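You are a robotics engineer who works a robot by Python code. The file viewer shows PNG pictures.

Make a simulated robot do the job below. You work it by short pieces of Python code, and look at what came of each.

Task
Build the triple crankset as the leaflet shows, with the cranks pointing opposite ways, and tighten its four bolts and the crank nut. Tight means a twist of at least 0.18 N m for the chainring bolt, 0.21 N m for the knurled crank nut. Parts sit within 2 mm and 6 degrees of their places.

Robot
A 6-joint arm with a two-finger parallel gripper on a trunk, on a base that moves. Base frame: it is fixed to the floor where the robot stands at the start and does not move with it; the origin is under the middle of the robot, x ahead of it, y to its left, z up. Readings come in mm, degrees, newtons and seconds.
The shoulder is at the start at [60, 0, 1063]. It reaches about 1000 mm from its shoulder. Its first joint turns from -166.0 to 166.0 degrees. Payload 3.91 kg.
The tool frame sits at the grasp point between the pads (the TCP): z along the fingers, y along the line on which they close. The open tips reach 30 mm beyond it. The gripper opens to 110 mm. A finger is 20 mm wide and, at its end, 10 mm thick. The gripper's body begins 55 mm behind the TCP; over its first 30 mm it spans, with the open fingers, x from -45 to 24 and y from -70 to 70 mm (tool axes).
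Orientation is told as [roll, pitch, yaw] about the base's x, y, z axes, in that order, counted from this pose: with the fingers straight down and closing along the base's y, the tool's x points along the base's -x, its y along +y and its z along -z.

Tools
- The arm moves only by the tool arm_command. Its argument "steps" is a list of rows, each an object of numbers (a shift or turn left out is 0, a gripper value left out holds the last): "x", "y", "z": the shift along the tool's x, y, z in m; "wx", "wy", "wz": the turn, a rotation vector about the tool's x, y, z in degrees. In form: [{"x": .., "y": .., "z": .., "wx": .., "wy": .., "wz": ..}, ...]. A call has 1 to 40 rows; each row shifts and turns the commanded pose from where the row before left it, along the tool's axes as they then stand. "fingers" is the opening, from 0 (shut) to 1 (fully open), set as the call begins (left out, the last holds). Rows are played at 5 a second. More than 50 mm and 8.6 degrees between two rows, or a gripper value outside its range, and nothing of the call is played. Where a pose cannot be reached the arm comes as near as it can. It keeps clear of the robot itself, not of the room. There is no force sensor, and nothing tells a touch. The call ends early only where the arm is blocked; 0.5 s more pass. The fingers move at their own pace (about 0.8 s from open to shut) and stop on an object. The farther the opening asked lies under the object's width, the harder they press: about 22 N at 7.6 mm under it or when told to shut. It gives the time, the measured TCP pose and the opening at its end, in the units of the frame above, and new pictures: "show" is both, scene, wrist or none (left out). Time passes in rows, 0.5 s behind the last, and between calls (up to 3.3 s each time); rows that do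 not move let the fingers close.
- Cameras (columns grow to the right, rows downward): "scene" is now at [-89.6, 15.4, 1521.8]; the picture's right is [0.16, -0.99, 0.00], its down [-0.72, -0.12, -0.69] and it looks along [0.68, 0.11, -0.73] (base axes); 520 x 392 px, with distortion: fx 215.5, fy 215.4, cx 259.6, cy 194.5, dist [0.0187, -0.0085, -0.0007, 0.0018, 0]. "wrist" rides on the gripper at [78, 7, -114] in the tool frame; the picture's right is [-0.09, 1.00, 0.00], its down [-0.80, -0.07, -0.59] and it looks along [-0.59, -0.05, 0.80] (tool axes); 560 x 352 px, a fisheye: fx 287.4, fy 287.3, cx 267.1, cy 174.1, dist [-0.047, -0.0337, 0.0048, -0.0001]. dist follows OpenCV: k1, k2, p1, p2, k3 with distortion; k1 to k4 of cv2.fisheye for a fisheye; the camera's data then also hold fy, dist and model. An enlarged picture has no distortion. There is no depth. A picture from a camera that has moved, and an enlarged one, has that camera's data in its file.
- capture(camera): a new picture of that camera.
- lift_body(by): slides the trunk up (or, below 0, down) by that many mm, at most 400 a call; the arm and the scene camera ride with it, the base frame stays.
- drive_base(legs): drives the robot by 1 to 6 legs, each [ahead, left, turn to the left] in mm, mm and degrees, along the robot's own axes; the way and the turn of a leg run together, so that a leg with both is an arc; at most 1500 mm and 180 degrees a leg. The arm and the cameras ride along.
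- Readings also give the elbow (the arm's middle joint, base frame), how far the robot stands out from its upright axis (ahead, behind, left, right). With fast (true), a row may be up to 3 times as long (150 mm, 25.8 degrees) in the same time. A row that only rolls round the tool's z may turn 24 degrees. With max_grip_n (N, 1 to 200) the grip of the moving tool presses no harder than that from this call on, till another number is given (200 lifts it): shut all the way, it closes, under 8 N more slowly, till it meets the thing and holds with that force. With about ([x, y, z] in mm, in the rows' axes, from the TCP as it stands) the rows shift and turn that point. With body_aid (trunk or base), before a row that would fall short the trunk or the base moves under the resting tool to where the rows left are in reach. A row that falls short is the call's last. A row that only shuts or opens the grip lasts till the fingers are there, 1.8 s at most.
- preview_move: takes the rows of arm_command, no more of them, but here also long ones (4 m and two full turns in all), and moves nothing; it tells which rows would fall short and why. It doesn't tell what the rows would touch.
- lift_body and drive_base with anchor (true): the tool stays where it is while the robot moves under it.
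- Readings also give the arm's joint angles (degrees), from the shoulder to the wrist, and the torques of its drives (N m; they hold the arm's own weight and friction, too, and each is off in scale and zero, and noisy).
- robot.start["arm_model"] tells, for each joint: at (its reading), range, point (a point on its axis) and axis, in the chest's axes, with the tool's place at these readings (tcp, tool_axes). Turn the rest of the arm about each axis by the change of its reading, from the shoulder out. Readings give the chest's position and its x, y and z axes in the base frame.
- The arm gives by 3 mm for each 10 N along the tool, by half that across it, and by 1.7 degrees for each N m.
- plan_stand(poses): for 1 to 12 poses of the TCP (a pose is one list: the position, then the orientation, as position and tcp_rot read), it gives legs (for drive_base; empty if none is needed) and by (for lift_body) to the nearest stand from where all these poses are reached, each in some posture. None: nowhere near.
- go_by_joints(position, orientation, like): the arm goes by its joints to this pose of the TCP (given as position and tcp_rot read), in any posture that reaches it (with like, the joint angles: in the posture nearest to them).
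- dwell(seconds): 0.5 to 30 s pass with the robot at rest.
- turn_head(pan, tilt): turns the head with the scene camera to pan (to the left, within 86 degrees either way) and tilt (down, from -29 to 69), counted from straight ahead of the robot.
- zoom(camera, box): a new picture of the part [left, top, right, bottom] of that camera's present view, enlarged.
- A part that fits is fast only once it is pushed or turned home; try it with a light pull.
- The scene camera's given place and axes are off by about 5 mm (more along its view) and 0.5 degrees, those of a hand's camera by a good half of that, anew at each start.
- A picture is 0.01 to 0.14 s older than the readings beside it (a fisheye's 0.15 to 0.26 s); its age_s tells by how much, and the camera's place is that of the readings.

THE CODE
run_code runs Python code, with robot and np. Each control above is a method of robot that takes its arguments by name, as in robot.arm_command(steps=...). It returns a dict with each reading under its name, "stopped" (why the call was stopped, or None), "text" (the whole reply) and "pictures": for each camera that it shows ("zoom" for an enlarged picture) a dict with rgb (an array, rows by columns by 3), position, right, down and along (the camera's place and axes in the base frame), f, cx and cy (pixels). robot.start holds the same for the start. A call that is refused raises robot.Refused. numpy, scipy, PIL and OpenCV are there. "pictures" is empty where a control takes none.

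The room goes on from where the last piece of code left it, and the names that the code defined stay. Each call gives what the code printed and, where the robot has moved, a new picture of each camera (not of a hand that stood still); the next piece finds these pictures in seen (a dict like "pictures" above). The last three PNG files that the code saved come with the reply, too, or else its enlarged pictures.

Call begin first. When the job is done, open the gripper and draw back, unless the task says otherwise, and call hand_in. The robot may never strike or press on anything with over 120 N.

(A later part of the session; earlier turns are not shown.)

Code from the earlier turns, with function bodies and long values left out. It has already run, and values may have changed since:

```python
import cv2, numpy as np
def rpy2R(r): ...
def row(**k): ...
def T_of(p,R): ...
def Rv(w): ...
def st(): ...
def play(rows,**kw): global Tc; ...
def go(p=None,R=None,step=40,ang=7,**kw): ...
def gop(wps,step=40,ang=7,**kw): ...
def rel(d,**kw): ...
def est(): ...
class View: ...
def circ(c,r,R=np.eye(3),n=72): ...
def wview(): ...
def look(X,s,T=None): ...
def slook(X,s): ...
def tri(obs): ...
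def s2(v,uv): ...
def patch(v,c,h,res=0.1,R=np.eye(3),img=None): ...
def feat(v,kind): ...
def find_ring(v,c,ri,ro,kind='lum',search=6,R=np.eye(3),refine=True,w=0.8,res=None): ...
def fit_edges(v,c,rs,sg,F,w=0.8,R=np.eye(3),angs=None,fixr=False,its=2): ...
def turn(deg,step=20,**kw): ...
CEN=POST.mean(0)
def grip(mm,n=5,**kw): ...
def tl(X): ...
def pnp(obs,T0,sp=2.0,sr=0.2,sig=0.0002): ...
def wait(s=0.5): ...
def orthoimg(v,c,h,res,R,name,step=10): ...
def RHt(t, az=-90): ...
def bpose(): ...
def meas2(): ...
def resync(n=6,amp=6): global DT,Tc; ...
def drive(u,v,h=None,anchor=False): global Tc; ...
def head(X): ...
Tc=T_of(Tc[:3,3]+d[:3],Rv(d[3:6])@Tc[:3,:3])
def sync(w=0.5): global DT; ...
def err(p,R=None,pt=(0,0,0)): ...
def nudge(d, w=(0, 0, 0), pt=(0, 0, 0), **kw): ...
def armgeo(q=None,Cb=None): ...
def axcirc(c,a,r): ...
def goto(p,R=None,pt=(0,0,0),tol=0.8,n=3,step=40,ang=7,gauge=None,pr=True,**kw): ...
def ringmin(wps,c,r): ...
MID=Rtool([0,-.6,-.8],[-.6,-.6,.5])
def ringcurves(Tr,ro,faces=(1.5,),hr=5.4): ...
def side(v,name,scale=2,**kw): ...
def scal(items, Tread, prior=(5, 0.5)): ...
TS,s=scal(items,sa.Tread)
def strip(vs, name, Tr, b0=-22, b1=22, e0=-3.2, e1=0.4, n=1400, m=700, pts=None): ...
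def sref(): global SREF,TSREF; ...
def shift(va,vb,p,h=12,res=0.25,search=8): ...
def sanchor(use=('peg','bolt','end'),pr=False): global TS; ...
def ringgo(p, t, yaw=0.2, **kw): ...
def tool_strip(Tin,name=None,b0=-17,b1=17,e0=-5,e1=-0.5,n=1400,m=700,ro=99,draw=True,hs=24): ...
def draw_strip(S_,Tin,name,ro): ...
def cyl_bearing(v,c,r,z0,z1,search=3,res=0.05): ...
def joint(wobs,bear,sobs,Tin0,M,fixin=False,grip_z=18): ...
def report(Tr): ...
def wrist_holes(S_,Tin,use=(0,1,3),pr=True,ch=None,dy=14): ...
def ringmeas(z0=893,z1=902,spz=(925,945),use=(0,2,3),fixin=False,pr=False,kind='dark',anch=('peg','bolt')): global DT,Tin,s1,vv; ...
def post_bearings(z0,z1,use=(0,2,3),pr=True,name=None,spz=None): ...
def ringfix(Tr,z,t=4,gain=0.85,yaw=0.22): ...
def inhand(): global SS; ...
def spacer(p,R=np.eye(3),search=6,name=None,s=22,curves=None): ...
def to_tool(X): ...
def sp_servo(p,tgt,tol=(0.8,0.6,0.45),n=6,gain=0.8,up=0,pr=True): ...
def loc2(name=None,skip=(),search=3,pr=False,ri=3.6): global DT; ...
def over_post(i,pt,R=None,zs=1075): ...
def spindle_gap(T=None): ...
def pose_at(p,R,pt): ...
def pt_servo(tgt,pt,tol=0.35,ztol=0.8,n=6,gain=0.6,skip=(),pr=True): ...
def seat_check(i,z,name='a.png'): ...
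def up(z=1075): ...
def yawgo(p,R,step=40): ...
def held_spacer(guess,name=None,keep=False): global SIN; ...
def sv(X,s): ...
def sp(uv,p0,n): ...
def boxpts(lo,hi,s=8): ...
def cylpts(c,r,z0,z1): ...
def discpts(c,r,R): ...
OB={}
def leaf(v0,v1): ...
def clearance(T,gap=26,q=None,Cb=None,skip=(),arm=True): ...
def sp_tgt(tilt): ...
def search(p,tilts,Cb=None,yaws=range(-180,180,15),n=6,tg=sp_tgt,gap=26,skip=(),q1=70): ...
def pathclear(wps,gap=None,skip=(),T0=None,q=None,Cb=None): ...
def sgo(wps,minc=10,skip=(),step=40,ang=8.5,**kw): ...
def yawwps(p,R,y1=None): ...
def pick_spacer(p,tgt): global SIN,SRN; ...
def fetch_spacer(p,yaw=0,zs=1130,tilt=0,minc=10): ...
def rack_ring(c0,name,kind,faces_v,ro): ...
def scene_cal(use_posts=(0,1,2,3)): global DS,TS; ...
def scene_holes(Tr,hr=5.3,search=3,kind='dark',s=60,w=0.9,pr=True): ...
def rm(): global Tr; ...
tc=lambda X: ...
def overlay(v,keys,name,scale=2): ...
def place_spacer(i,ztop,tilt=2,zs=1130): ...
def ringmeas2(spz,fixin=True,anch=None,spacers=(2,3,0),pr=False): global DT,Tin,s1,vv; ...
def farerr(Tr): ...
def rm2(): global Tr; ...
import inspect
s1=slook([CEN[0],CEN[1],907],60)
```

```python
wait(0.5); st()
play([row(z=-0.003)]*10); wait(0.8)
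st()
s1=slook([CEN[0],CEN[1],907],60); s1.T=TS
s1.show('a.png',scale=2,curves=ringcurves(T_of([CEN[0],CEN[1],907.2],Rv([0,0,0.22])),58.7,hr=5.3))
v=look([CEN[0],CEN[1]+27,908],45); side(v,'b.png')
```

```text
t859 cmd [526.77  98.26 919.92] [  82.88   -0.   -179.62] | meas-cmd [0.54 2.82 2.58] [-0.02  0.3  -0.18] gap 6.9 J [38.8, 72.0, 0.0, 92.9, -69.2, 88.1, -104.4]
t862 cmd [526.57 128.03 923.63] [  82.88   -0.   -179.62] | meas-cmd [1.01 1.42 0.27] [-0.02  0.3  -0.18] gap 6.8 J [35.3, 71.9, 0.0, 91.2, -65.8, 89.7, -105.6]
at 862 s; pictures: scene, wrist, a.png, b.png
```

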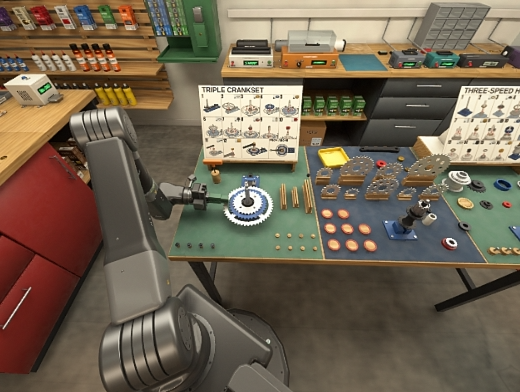

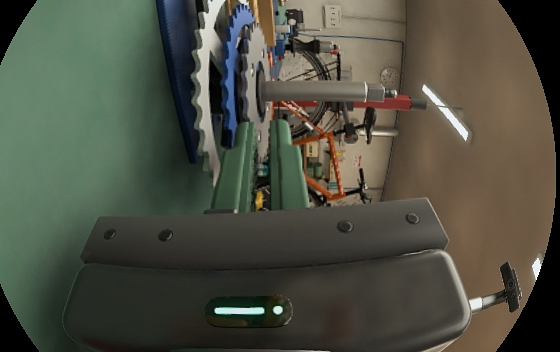

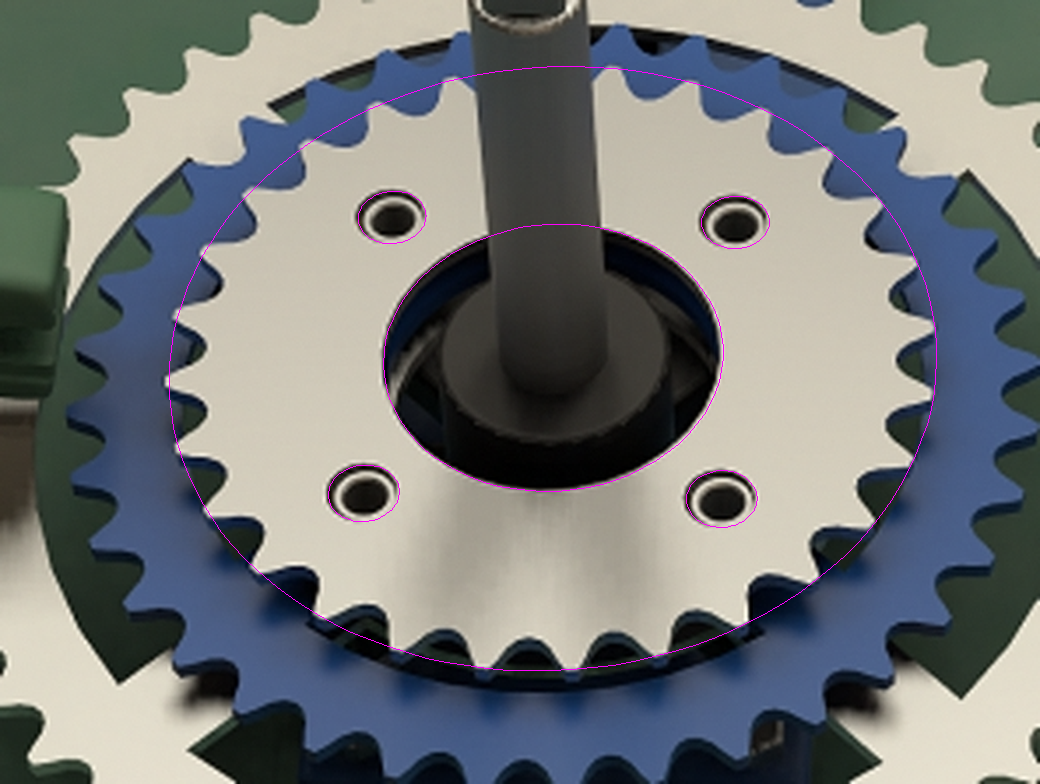

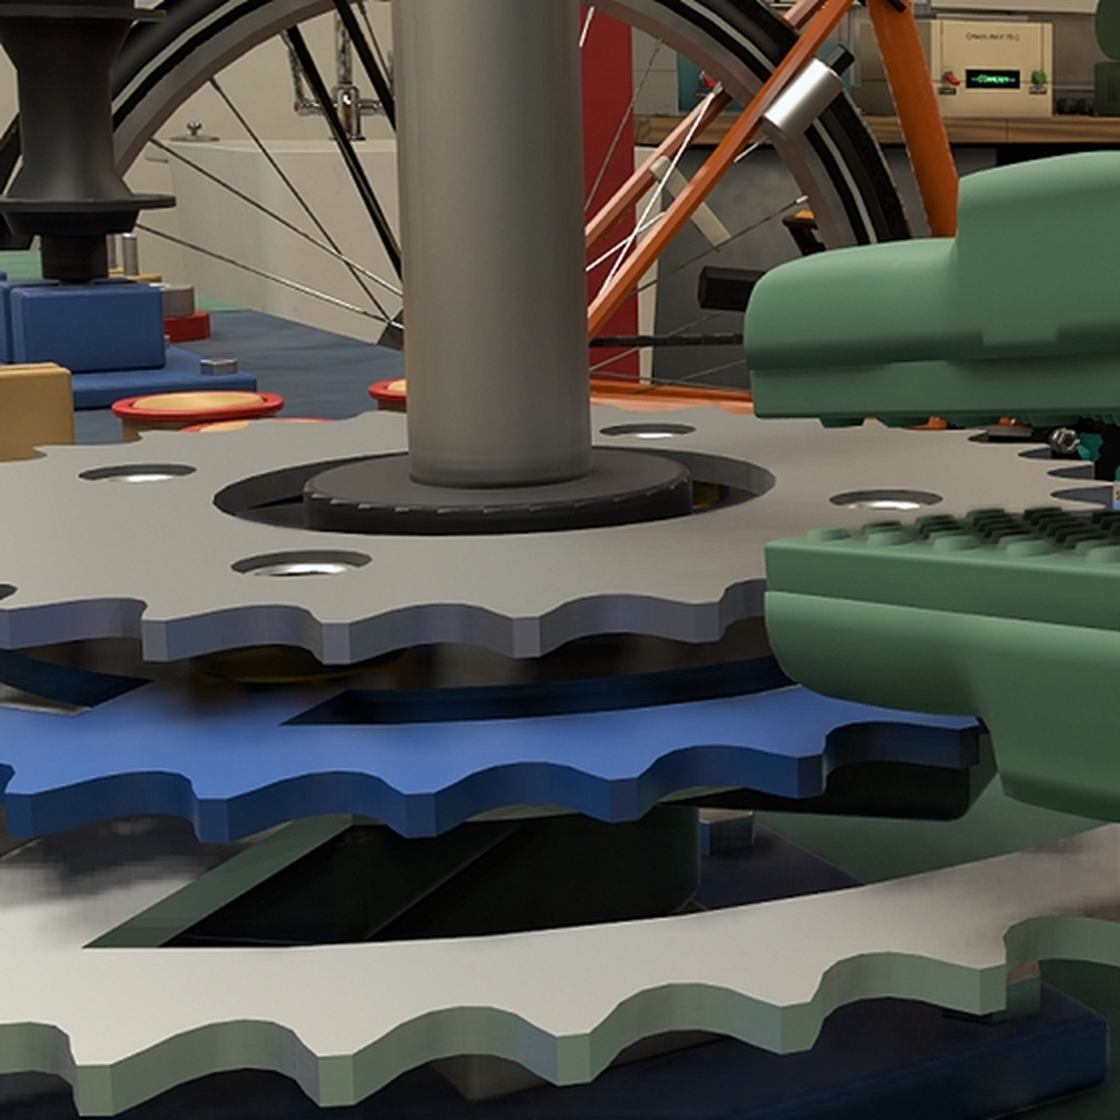

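```python
gop([([528,160,940],Tc[:3,:3].copy()),([528,160,1100],RHt(4)),([500,140,1130],MID),([470,140,1130],[0,0,80]),([440,150,1100],[0,0,0])])
wait(0.6); st()
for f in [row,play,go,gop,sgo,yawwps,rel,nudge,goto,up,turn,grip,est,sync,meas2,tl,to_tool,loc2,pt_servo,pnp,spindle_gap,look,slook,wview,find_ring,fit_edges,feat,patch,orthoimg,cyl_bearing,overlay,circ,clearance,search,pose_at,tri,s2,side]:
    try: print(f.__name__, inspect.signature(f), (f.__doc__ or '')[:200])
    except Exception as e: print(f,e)
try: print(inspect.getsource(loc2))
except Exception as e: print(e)
```

```text
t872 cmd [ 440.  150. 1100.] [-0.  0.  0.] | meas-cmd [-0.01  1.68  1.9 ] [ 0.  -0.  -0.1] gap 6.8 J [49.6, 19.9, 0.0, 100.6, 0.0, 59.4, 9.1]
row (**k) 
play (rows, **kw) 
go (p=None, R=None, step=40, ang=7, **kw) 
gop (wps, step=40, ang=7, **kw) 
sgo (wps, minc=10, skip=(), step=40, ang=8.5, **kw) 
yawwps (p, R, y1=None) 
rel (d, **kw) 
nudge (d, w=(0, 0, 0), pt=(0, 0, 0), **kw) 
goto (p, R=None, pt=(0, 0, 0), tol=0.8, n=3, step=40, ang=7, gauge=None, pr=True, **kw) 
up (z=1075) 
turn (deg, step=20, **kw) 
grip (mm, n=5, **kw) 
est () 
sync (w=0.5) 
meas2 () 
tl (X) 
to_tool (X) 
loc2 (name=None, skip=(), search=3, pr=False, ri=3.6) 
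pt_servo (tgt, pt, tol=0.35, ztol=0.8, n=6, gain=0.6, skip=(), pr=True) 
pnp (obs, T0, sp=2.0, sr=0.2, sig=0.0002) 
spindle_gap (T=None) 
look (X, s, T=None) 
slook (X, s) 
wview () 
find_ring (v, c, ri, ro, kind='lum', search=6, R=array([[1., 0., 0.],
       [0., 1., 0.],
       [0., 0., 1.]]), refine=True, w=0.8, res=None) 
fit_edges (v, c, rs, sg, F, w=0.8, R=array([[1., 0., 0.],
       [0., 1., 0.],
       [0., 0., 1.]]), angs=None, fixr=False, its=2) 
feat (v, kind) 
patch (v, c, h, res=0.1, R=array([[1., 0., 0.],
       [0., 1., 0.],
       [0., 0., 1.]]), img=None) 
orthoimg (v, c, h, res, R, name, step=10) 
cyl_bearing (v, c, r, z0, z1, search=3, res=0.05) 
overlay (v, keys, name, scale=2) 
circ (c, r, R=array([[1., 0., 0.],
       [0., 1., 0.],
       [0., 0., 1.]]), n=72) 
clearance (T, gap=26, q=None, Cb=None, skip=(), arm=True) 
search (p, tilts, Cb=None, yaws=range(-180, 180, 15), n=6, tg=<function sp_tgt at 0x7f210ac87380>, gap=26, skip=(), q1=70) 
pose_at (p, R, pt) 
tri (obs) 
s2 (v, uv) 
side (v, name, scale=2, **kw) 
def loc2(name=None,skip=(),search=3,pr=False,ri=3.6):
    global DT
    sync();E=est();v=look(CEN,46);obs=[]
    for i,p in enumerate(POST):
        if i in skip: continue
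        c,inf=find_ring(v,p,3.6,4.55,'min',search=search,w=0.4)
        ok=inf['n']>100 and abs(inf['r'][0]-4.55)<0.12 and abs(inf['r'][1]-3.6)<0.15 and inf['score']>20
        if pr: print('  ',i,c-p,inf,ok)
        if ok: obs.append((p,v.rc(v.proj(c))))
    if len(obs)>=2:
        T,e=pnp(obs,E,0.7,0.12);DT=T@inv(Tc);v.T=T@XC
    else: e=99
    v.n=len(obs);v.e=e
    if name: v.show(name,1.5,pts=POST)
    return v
at 872 s; pictures: scene, wrist
```

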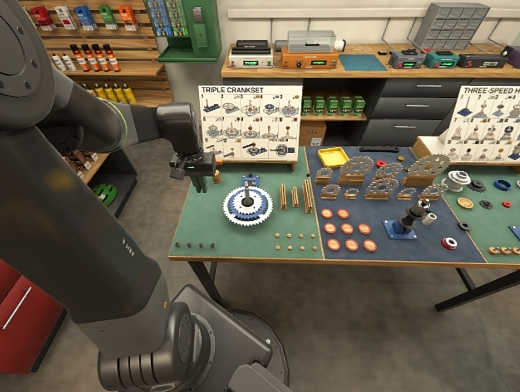

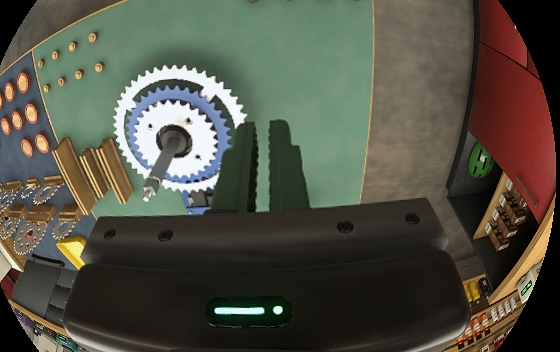

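```python
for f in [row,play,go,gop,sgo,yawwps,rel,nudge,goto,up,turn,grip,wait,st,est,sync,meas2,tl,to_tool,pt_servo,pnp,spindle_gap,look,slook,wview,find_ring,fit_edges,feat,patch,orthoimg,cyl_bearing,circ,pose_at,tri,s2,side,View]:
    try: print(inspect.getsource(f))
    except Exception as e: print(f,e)
robot.zoom(camera='scene',box=[195,80,305,165])
```

```text
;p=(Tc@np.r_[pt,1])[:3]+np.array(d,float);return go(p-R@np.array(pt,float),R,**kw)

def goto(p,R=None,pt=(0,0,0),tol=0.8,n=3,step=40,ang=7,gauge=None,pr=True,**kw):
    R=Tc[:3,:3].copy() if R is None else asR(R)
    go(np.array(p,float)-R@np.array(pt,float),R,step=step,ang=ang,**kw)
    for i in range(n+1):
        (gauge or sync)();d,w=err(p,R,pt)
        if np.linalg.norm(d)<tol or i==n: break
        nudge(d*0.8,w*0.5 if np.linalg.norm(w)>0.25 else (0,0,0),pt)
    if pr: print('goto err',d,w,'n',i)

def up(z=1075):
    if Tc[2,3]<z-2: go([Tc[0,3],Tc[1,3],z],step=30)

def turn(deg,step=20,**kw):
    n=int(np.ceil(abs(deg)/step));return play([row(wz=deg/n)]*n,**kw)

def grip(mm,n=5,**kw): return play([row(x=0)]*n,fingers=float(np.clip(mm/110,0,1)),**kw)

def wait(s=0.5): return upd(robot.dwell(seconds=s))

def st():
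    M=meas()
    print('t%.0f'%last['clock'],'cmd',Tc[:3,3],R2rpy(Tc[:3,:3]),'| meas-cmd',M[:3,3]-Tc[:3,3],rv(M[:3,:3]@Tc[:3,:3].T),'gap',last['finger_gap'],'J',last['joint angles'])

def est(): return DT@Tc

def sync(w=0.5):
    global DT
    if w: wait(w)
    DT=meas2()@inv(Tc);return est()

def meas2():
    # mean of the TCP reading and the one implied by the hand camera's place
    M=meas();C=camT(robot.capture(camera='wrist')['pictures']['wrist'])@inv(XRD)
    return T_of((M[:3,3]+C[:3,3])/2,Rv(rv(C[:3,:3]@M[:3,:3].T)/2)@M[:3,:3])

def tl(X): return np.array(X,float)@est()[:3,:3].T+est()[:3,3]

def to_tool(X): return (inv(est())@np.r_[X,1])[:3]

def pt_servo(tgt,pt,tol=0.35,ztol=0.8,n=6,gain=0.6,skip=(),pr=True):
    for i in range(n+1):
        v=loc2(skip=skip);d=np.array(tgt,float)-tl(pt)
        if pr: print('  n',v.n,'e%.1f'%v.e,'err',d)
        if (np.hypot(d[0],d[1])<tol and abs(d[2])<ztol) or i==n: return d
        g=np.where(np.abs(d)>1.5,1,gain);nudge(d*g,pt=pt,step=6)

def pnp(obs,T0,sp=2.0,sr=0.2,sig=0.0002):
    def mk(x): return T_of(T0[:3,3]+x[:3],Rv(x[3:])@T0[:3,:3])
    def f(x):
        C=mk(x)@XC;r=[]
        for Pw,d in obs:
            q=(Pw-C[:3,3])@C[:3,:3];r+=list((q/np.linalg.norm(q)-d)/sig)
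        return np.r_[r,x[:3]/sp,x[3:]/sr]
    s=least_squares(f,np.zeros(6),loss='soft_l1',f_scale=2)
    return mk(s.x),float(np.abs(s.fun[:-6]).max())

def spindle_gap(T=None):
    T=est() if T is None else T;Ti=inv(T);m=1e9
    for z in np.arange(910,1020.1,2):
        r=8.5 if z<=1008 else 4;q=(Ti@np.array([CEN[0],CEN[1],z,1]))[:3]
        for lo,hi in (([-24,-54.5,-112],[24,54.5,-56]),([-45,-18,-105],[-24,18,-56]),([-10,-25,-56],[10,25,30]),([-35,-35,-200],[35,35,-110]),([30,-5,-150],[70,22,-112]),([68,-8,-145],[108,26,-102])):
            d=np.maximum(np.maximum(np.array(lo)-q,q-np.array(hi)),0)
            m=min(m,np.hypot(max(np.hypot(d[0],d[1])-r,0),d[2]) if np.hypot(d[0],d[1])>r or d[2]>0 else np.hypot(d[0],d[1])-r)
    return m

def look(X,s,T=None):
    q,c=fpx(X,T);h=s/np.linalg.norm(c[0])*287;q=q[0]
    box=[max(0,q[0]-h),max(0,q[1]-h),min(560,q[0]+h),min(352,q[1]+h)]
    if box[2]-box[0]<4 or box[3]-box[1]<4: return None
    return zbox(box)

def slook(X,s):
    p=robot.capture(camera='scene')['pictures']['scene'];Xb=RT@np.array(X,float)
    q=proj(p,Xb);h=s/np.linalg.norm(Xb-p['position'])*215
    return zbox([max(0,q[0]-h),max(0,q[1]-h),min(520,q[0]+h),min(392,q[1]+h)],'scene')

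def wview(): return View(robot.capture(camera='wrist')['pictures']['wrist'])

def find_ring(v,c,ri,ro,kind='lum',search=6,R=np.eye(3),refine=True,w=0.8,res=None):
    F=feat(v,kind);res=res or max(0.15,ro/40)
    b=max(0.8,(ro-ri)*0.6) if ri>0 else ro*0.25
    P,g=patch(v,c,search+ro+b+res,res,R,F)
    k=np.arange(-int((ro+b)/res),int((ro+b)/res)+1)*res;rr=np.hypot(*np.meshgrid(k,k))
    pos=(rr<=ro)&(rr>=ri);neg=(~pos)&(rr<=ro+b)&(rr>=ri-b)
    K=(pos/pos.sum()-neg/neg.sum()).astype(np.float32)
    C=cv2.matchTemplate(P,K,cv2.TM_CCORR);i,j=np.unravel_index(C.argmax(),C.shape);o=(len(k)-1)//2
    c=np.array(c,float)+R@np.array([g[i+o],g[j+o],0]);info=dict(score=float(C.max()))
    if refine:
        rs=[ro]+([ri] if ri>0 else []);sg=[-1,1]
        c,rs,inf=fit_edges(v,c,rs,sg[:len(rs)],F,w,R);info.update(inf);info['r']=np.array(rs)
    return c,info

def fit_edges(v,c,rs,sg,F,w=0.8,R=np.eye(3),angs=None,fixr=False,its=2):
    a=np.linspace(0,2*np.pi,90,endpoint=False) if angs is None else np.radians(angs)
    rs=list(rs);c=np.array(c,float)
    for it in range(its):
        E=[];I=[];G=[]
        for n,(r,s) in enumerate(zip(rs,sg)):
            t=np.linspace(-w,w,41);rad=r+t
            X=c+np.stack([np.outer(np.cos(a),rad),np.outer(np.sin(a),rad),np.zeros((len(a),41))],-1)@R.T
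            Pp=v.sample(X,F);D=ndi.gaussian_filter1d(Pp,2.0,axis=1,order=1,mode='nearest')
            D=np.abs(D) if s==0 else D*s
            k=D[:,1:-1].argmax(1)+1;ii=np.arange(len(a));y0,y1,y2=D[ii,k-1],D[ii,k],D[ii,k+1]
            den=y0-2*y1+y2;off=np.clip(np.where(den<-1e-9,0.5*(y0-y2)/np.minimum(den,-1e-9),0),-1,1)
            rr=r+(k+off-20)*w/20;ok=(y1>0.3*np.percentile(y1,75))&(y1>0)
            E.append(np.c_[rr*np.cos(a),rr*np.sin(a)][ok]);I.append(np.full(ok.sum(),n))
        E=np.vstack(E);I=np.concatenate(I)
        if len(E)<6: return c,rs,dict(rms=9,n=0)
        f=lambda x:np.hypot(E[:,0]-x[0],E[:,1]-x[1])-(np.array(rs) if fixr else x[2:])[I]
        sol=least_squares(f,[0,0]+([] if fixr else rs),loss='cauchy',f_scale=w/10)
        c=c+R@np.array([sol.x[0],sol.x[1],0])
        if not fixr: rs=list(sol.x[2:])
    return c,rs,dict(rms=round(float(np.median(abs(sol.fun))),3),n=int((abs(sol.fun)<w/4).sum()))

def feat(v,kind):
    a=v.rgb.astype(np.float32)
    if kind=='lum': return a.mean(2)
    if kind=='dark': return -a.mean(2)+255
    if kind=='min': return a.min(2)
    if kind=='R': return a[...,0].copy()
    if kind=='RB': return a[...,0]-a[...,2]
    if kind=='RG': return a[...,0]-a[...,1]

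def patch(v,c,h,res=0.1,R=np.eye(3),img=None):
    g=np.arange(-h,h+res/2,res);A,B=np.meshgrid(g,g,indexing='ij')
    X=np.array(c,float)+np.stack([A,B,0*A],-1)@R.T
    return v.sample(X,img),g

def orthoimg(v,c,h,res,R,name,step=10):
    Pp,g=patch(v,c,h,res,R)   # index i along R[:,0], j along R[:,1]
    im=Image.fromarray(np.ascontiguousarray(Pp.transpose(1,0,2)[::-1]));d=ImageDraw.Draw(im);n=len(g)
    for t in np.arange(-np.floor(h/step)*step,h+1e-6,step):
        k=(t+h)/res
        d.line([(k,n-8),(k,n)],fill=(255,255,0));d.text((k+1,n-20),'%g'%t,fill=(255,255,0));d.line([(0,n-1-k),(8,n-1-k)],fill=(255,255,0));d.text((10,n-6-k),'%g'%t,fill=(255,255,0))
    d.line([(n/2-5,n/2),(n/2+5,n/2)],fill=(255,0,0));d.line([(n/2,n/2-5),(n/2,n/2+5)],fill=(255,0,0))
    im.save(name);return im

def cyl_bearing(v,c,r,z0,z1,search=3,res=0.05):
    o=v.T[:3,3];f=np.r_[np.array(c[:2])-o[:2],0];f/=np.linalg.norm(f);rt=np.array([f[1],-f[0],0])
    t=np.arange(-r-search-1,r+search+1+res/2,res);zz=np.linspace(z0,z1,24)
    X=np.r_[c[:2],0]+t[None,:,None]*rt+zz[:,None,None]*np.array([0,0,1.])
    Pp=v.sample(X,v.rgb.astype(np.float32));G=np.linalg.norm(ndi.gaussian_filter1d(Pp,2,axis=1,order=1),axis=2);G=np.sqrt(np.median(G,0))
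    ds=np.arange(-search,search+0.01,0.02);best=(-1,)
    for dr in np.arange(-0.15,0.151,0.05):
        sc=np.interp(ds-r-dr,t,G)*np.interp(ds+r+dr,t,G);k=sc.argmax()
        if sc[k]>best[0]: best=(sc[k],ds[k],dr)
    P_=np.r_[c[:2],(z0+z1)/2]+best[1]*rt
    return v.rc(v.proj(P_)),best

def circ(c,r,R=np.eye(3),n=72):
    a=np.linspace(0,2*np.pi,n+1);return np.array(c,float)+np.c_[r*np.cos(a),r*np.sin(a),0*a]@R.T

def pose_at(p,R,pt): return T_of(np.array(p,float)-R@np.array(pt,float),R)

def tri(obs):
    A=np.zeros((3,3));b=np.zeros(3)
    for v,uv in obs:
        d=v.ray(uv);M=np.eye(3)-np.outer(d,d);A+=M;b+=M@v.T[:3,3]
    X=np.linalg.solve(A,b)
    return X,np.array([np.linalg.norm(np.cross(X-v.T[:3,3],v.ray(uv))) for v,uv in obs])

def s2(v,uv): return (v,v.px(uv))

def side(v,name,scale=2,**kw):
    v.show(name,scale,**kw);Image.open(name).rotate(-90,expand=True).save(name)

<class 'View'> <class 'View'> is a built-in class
at 872 s; pictures: 1854_zoom.png
```

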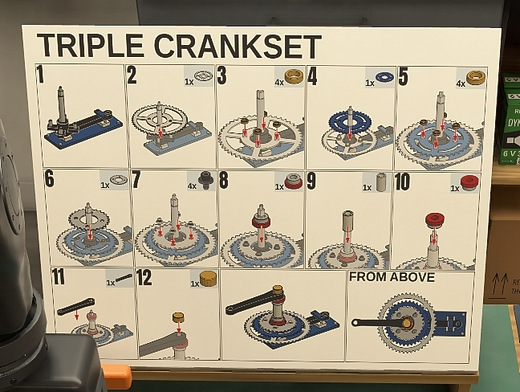

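```python
s1=slook([365,200,870],85); s1.T=TS; s1.show('a.png',2)
s2_=slook([701,177,940],90); s2_.T=TS; s2_.show('b.png',2)
```

```text
at 872 s; pictures: a.png, b.png
```

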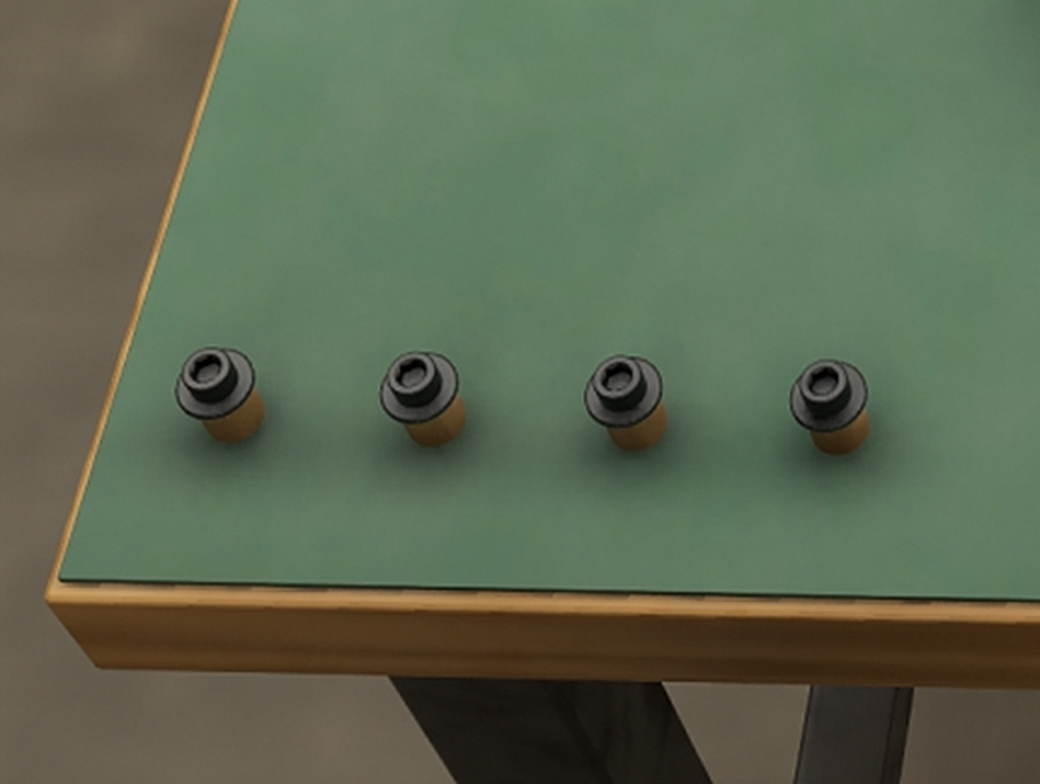

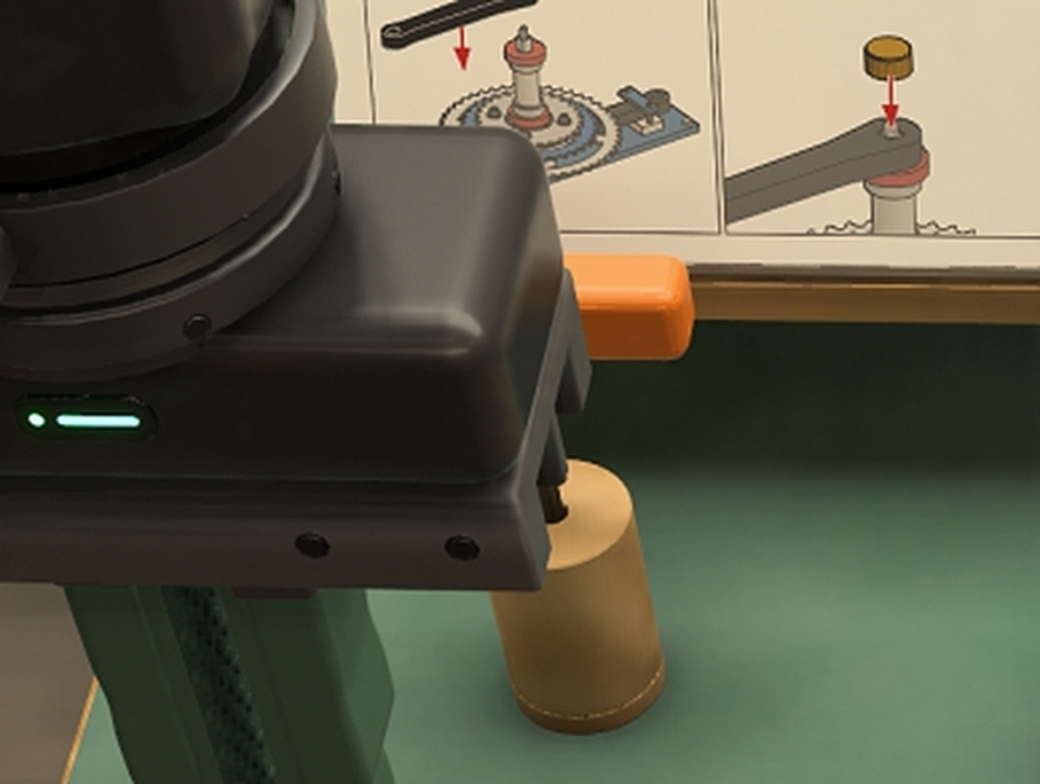

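```python
print(OB.keys())
grip(26,4)
sgo([([345,200,1060],[0,0,0]),([345,200,950],[0,0,0])]); sync(); st()
BOLT=[np.array([365,v_,880.]) for v_ in (135,178,220,263)]
vA=look([365,200,875],75); vA.show('a.png',2)
vA1=look([365,178,872],18); vA1.show('b.png',2)
```

```text
dict_keys(['spr0', 'spr1', 'spr2', 'spr3', 'spr4', 'spr5', 'spr6', 'spr7', 'spr8', 'hub', 'sleeve', 'cup1', 'tray', 'gears', 'leafL', 'leafR', 'racks', 'spindle', 'key', 'cup2', 'nut', 'crank'])
path clear (150, 'spindle', array([ 416.,  162., 1090.])) joint margin 29 ik 0
t875 cmd [345. 200. 950.] [-0.  0.  0.] | meas-cmd [-3.33  4.74 -0.  ] [ 0.1 -0.  -0.1] gap 25.9 J [36.4, 31.7, 0.0, 123.6, 0.1, 24.6, 22.3]
at 875 s; pictures: scene, wrist, a.png, b.png
```

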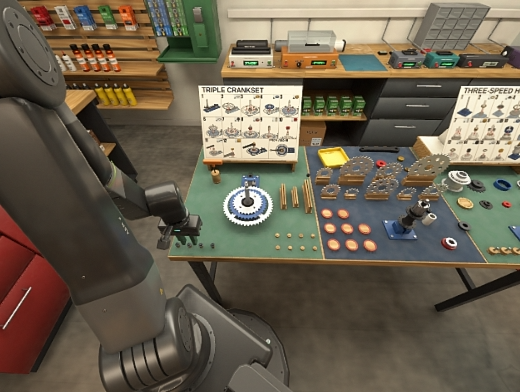

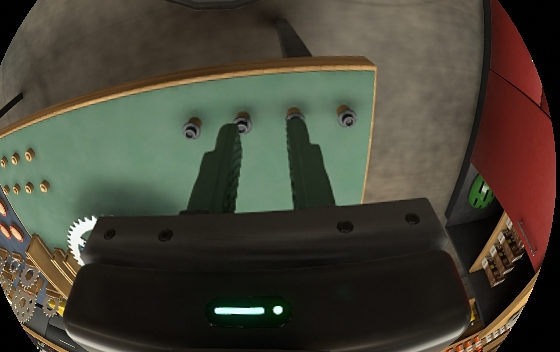

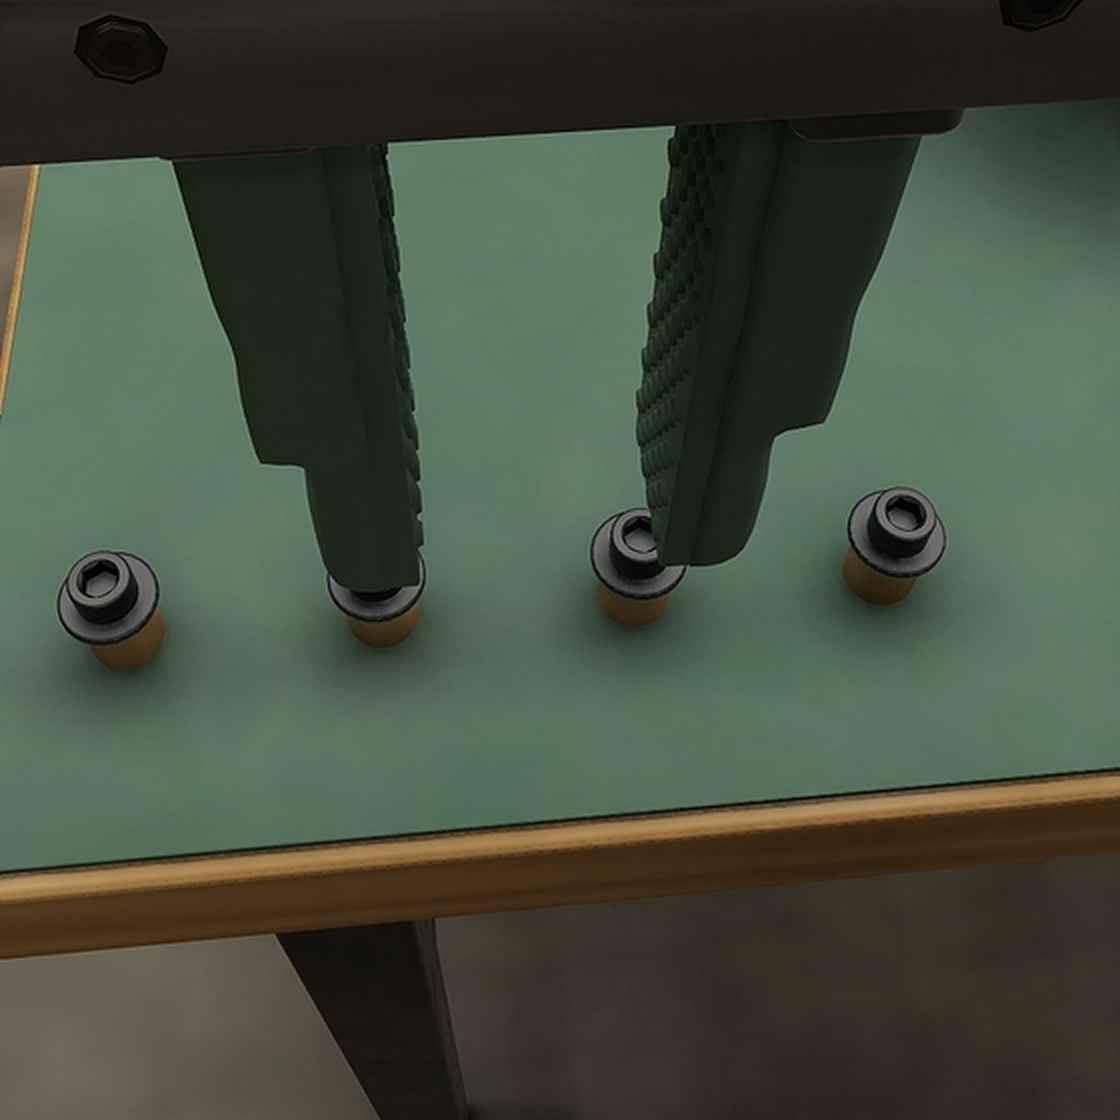

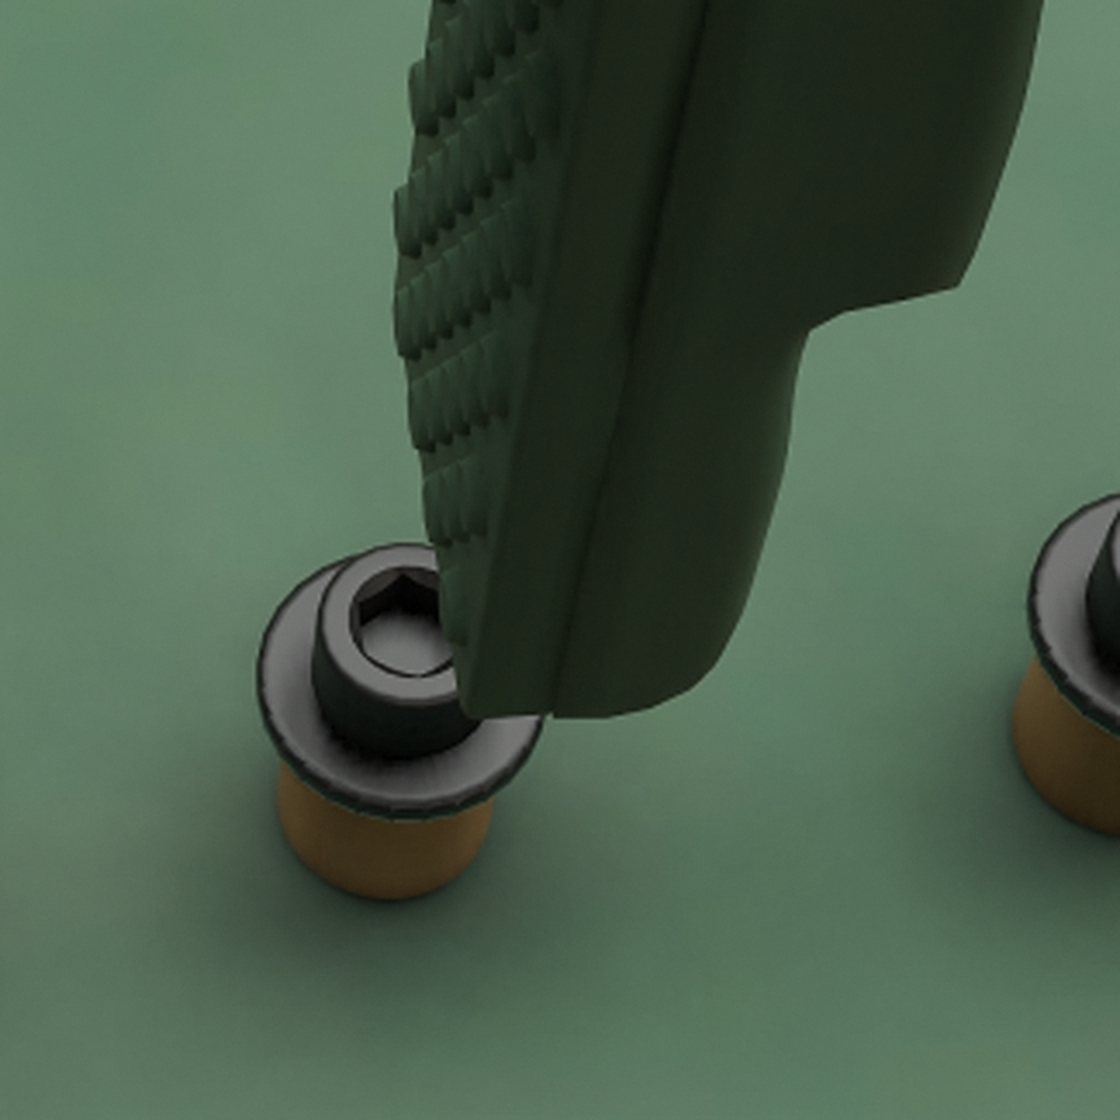

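```python
VB=[]
grip(34,3)
for p,R in (([355,137,925],[0,0,0]),([385,137,925],[0,12,0]),([330,137,925],[0,-25,0])):
    T=T_of(p,rpy2R(R)); print(clearance(T,34))
for k,(p,R) in enumerate((([355,137,925],[0,0,0]),([350,137,915],[0,-25,0]))):
    sgo([(p,R)]); sync(); st()
    v=look([365,135,872],16); VB.append(v); v.show('v%d.png'%k,2)
```

```text
([('spindle', 150), ('racks', 263), ('key', 290)], array([ 50.,  37., 123.,  -0.,  20.,   9.]), np.float64(0.0), 29)
([('spindle', 104), ('racks', 239), ('key', 240)], array([ 52.,  41., 110.,   2.,  40.,   5.]), np.float64(0.0), 42)
([('spindle', 187), ('racks', 287), ('key', 334)], array([ 45.,  40., 138.,  14., -23.,  -1.]), np.float64(0.0), 14)
path clear (150, 'spindle', array([355., 137., 925.])) joint margin 29 ik 0
t877 cmd [355. 137. 925.] [-0.  0.  0.] | meas-cmd [-0.51  0.57  0.1 ] [ 0.1  0.2 -0.1] gap 34.1 J [49.8, 37.2, 0.0, 122.5, 0.2, 20.3, 8.7]
path clear (158, 'spindle', array([353., 137., 922.])) joint margin 17 ik 4.4
Traceback (most recent call last):
  File "code105", line 6, in <module>
    sgo([(p,R)]); sync(); st()
    ~~~^^^^^^^^^
  File "code65", line 10, in sgo
    if b[0]<minc or mm<2 or me>1: raise Halt('path')
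                                  ^^^^^^^^^^^^^^^^^^
Halt: path
at 877 s; pictures: scene, wrist, v0.png
```

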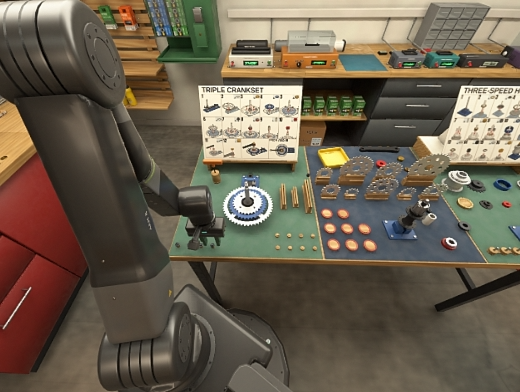

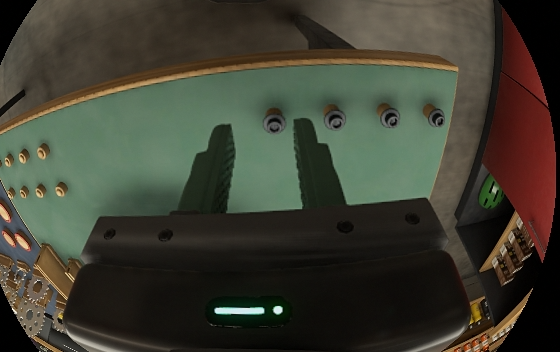

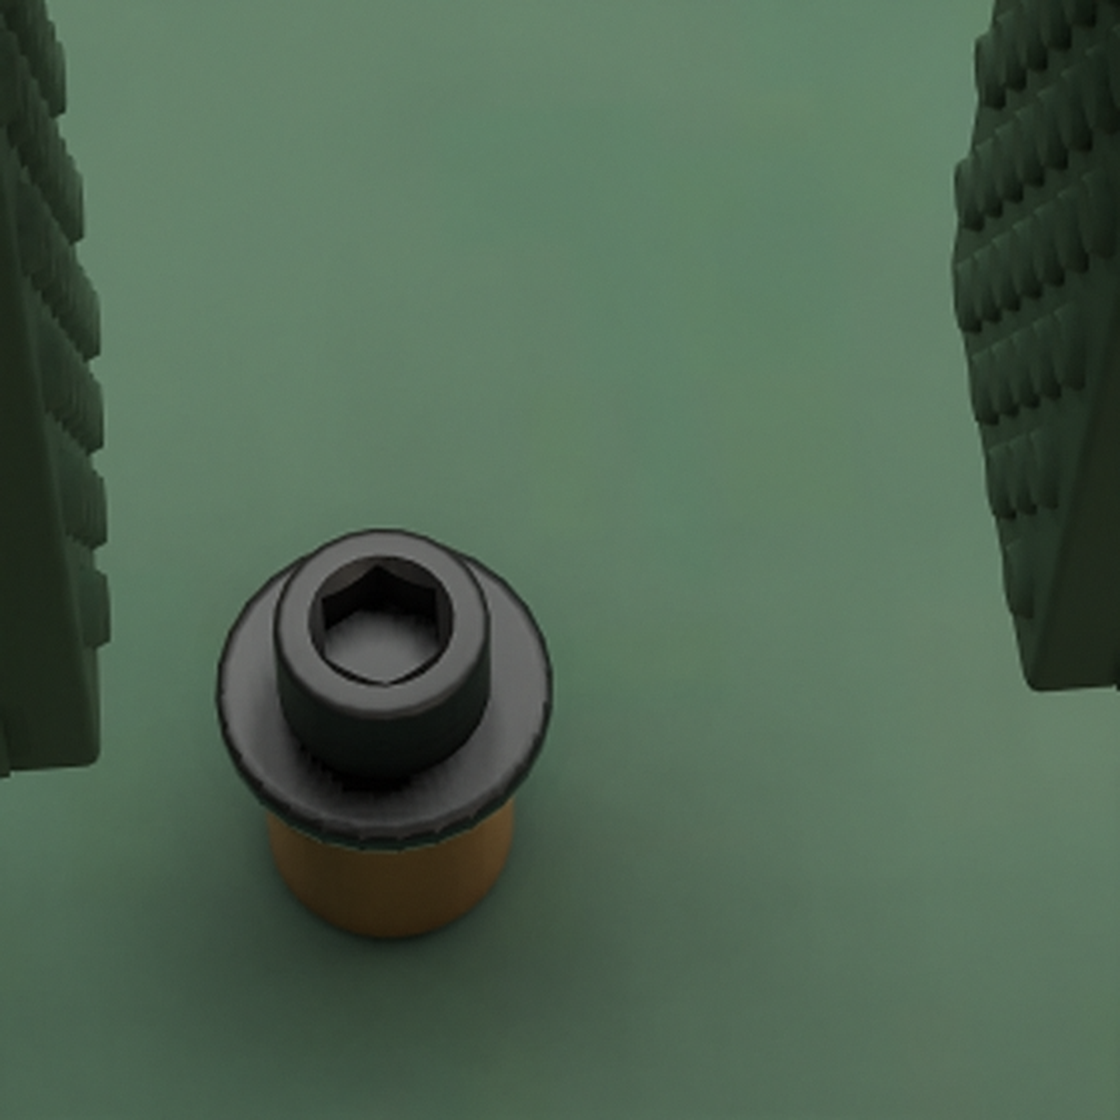

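```python
def bolt_top(v,c,search=8,ri=3.35,ro=4.7):
    return find_ring(v,c,ri,ro,'lum',search=search,w=0.35)
OBS={i:[] for i in range(4)}
def bolt_views(ids):
    for i in ids:
        v=look(BOLT[i]+[0,0,-3],16); c,inf=bolt_top(v,BOLT[i]); print(i,c,inf)
        if inf['n']>120: OBS[i].append((v,v.proj(c)))
BOLT=[np.array([365,v_,874.]) for v_ in (137,180,222,265)]
bolt_views([0,1,2,3])
sgo([([350,266,925],[0,0,0])]); sync(); bolt_views([0,1,2,3])
v=look(BOLT[0]+[0,0,-8],18); v.show('a.png',2)
sgo([([410,225,925],[0,0,0])]); sync(); bolt_views([0,1,2,3])
for i in range(4): print(i,tri(OBS[i]) if len(OBS[i])>1 else None)
```

```text
0 [361.23 143.23 874.  ] {'score': 25.10834503173828, 'rms': 0.026, 'n': 153, 'r': array([4.41, 3.24])}
1 [361.07 184.78 874.  ] {'score': 27.757217407226562, 'rms': 0.023, 'n': 158, 'r': array([4.42, 3.24])}
2 [360.91 226.3  874.  ] {'score': 27.642488479614258, 'rms': 0.023, 'n': 163, 'r': array([4.39, 3.24])}
3 [360.76 267.81 874.  ] {'score': 21.375686645507812, 'rms': 0.029, 'n': 147, 'r': array([4.4 , 3.25])}
path clear (163, 'spindle', array([354., 163., 925.])) joint margin 29 ik 0
0 [359.58 139.84 874.  ] {'score': 4.273911476135254, 'rms': 0.144, 'n': 62, 'r': array([4.81, 3.38])}
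1 [359.98 187.75 874.  ] {'score': 27.366722106933594, 'rms': 0.027, 'n': 153, 'r': array([4.36, 3.22])}
2 [359.85 228.88 874.  ] {'score': 21.828285217285156, 'rms': 0.028, 'n': 102, 'r': array([4.35, 3.21])}
3 [359.74 270.04 874.  ] {'score': 25.855541229248047, 'rms': 0.023, 'n': 150, 'r': array([4.39, 3.21])}
path clear (164, 'spindle', array([410., 225., 925.])) joint margin 34 ik 0
0 [360.7  145.82 874.  ] {'score': 15.468729019165039, 'rms': 0.02, 'n': 161, 'r': array([4.35, 3.2 ])}
1 [360.54 186.89 874.  ] {'score': 23.161460876464844, 'rms': 0.018, 'n': 147, 'r': array([4.39, 3.2 ])}
2 [360.31 227.92 874.  ] {'score': 12.185811996459961, 'rms': 0.03, 'n': 127, 'r': array([4.5 , 3.16])}
3 [360.17 268.87 874.  ] {'score': 14.34005355834961, 'rms': 0.048, 'n': 101, 'r': array([4.52, 3.31])}
0 (array([361.95, 143.61, 871.06]), array([0.84, 0.84]))
1 (array([361.82, 185.78, 870.86]), array([0.87, 0.27, 0.71]))
2 (array([361.21, 227.46, 872.22]), array([0.68, 0.68]))
3 (array([361.89, 269.92, 870.92]), array([0.43, 0.43]))
at 881 s; pictures: scene, wrist, a.png
```

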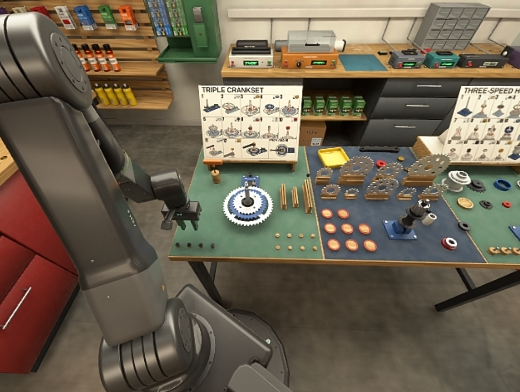

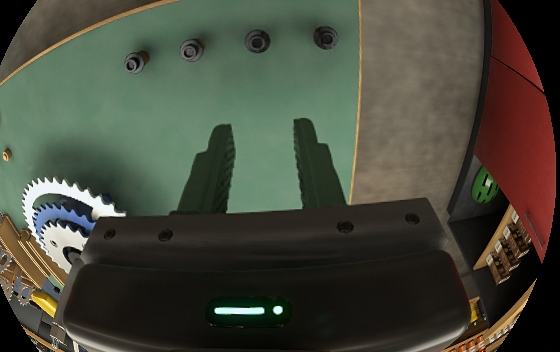

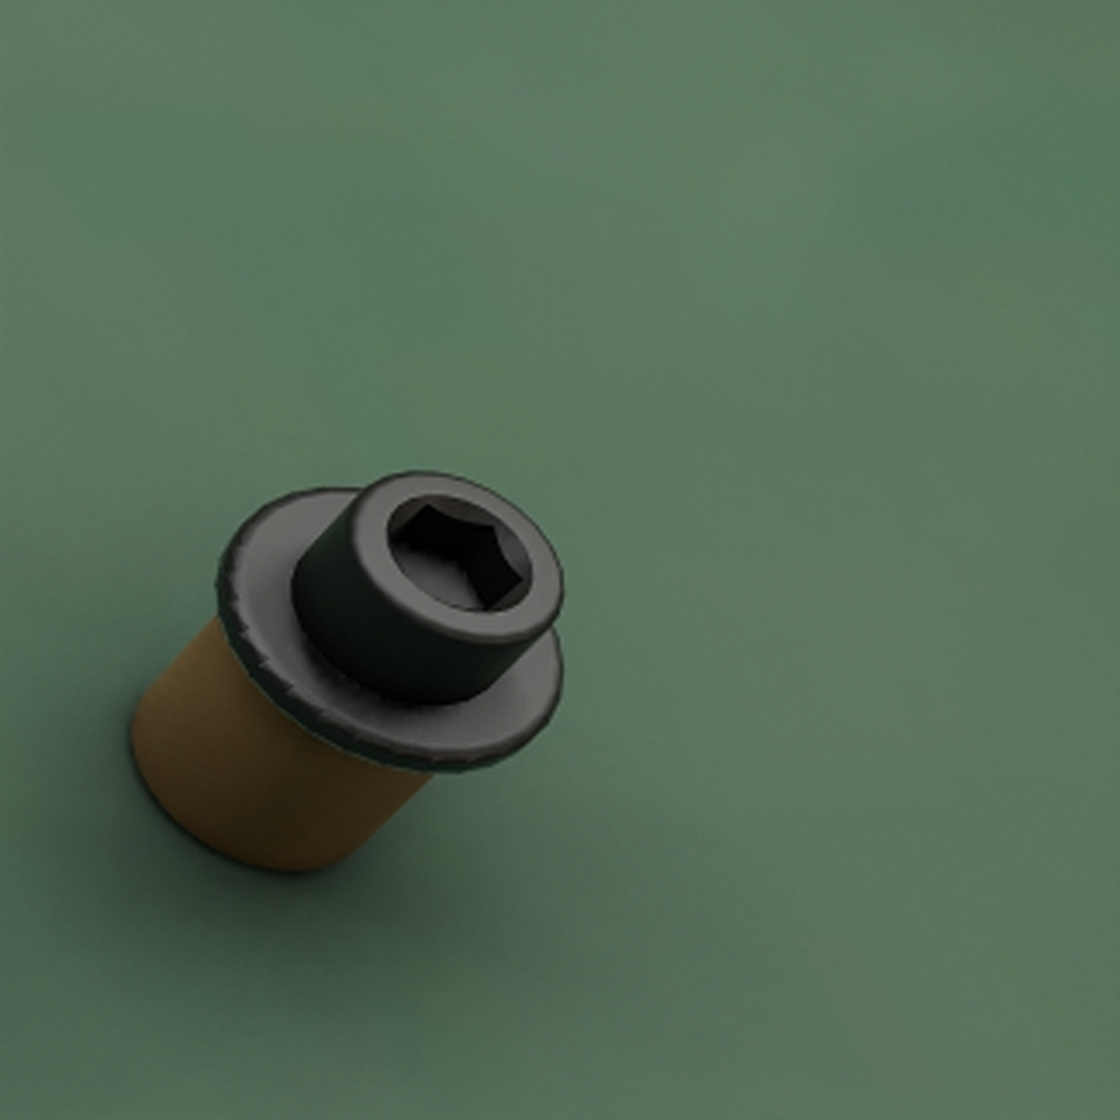

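```python
BOLT=[np.array([361.9,143.7+42.05*i,871.]) for i in range(4)]
c,inf=bolt_top(v,BOLT[0]); print(c,inf)
Z=np.array([0,0,1.])
v.show('a.png',2,curves=[circ(c,3.3),circ(c-0.3*Z,5),circ(c-6*Z,5),circ(c-6.2*Z,8),circ(c-7.5*Z,8),circ(c-21*Z,6.2)])
v0=VB[0]; c,inf=bolt_top(v0,BOLT[0]); print(c,inf)
v0.show('b.png',2,curves=[circ(c,3.3),circ(c-0.3*Z,5),circ(c-6*Z,5),circ(c-6.2*Z,8),circ(c-7.5*Z,8),circ(c-21*Z,6.2)])
```

```text
[361.74 144.26 871.  ] {'score': 31.720598220825195, 'rms': 0.034, 'n': 146, 'r': array([4.43, 3.27])}
[362.8  143.19 871.  ] {'score': 33.75386047363281, 'rms': 0.027, 'n': 148, 'r': array([4.49, 3.29])}
at 881 s; pictures: a.png, b.png
```

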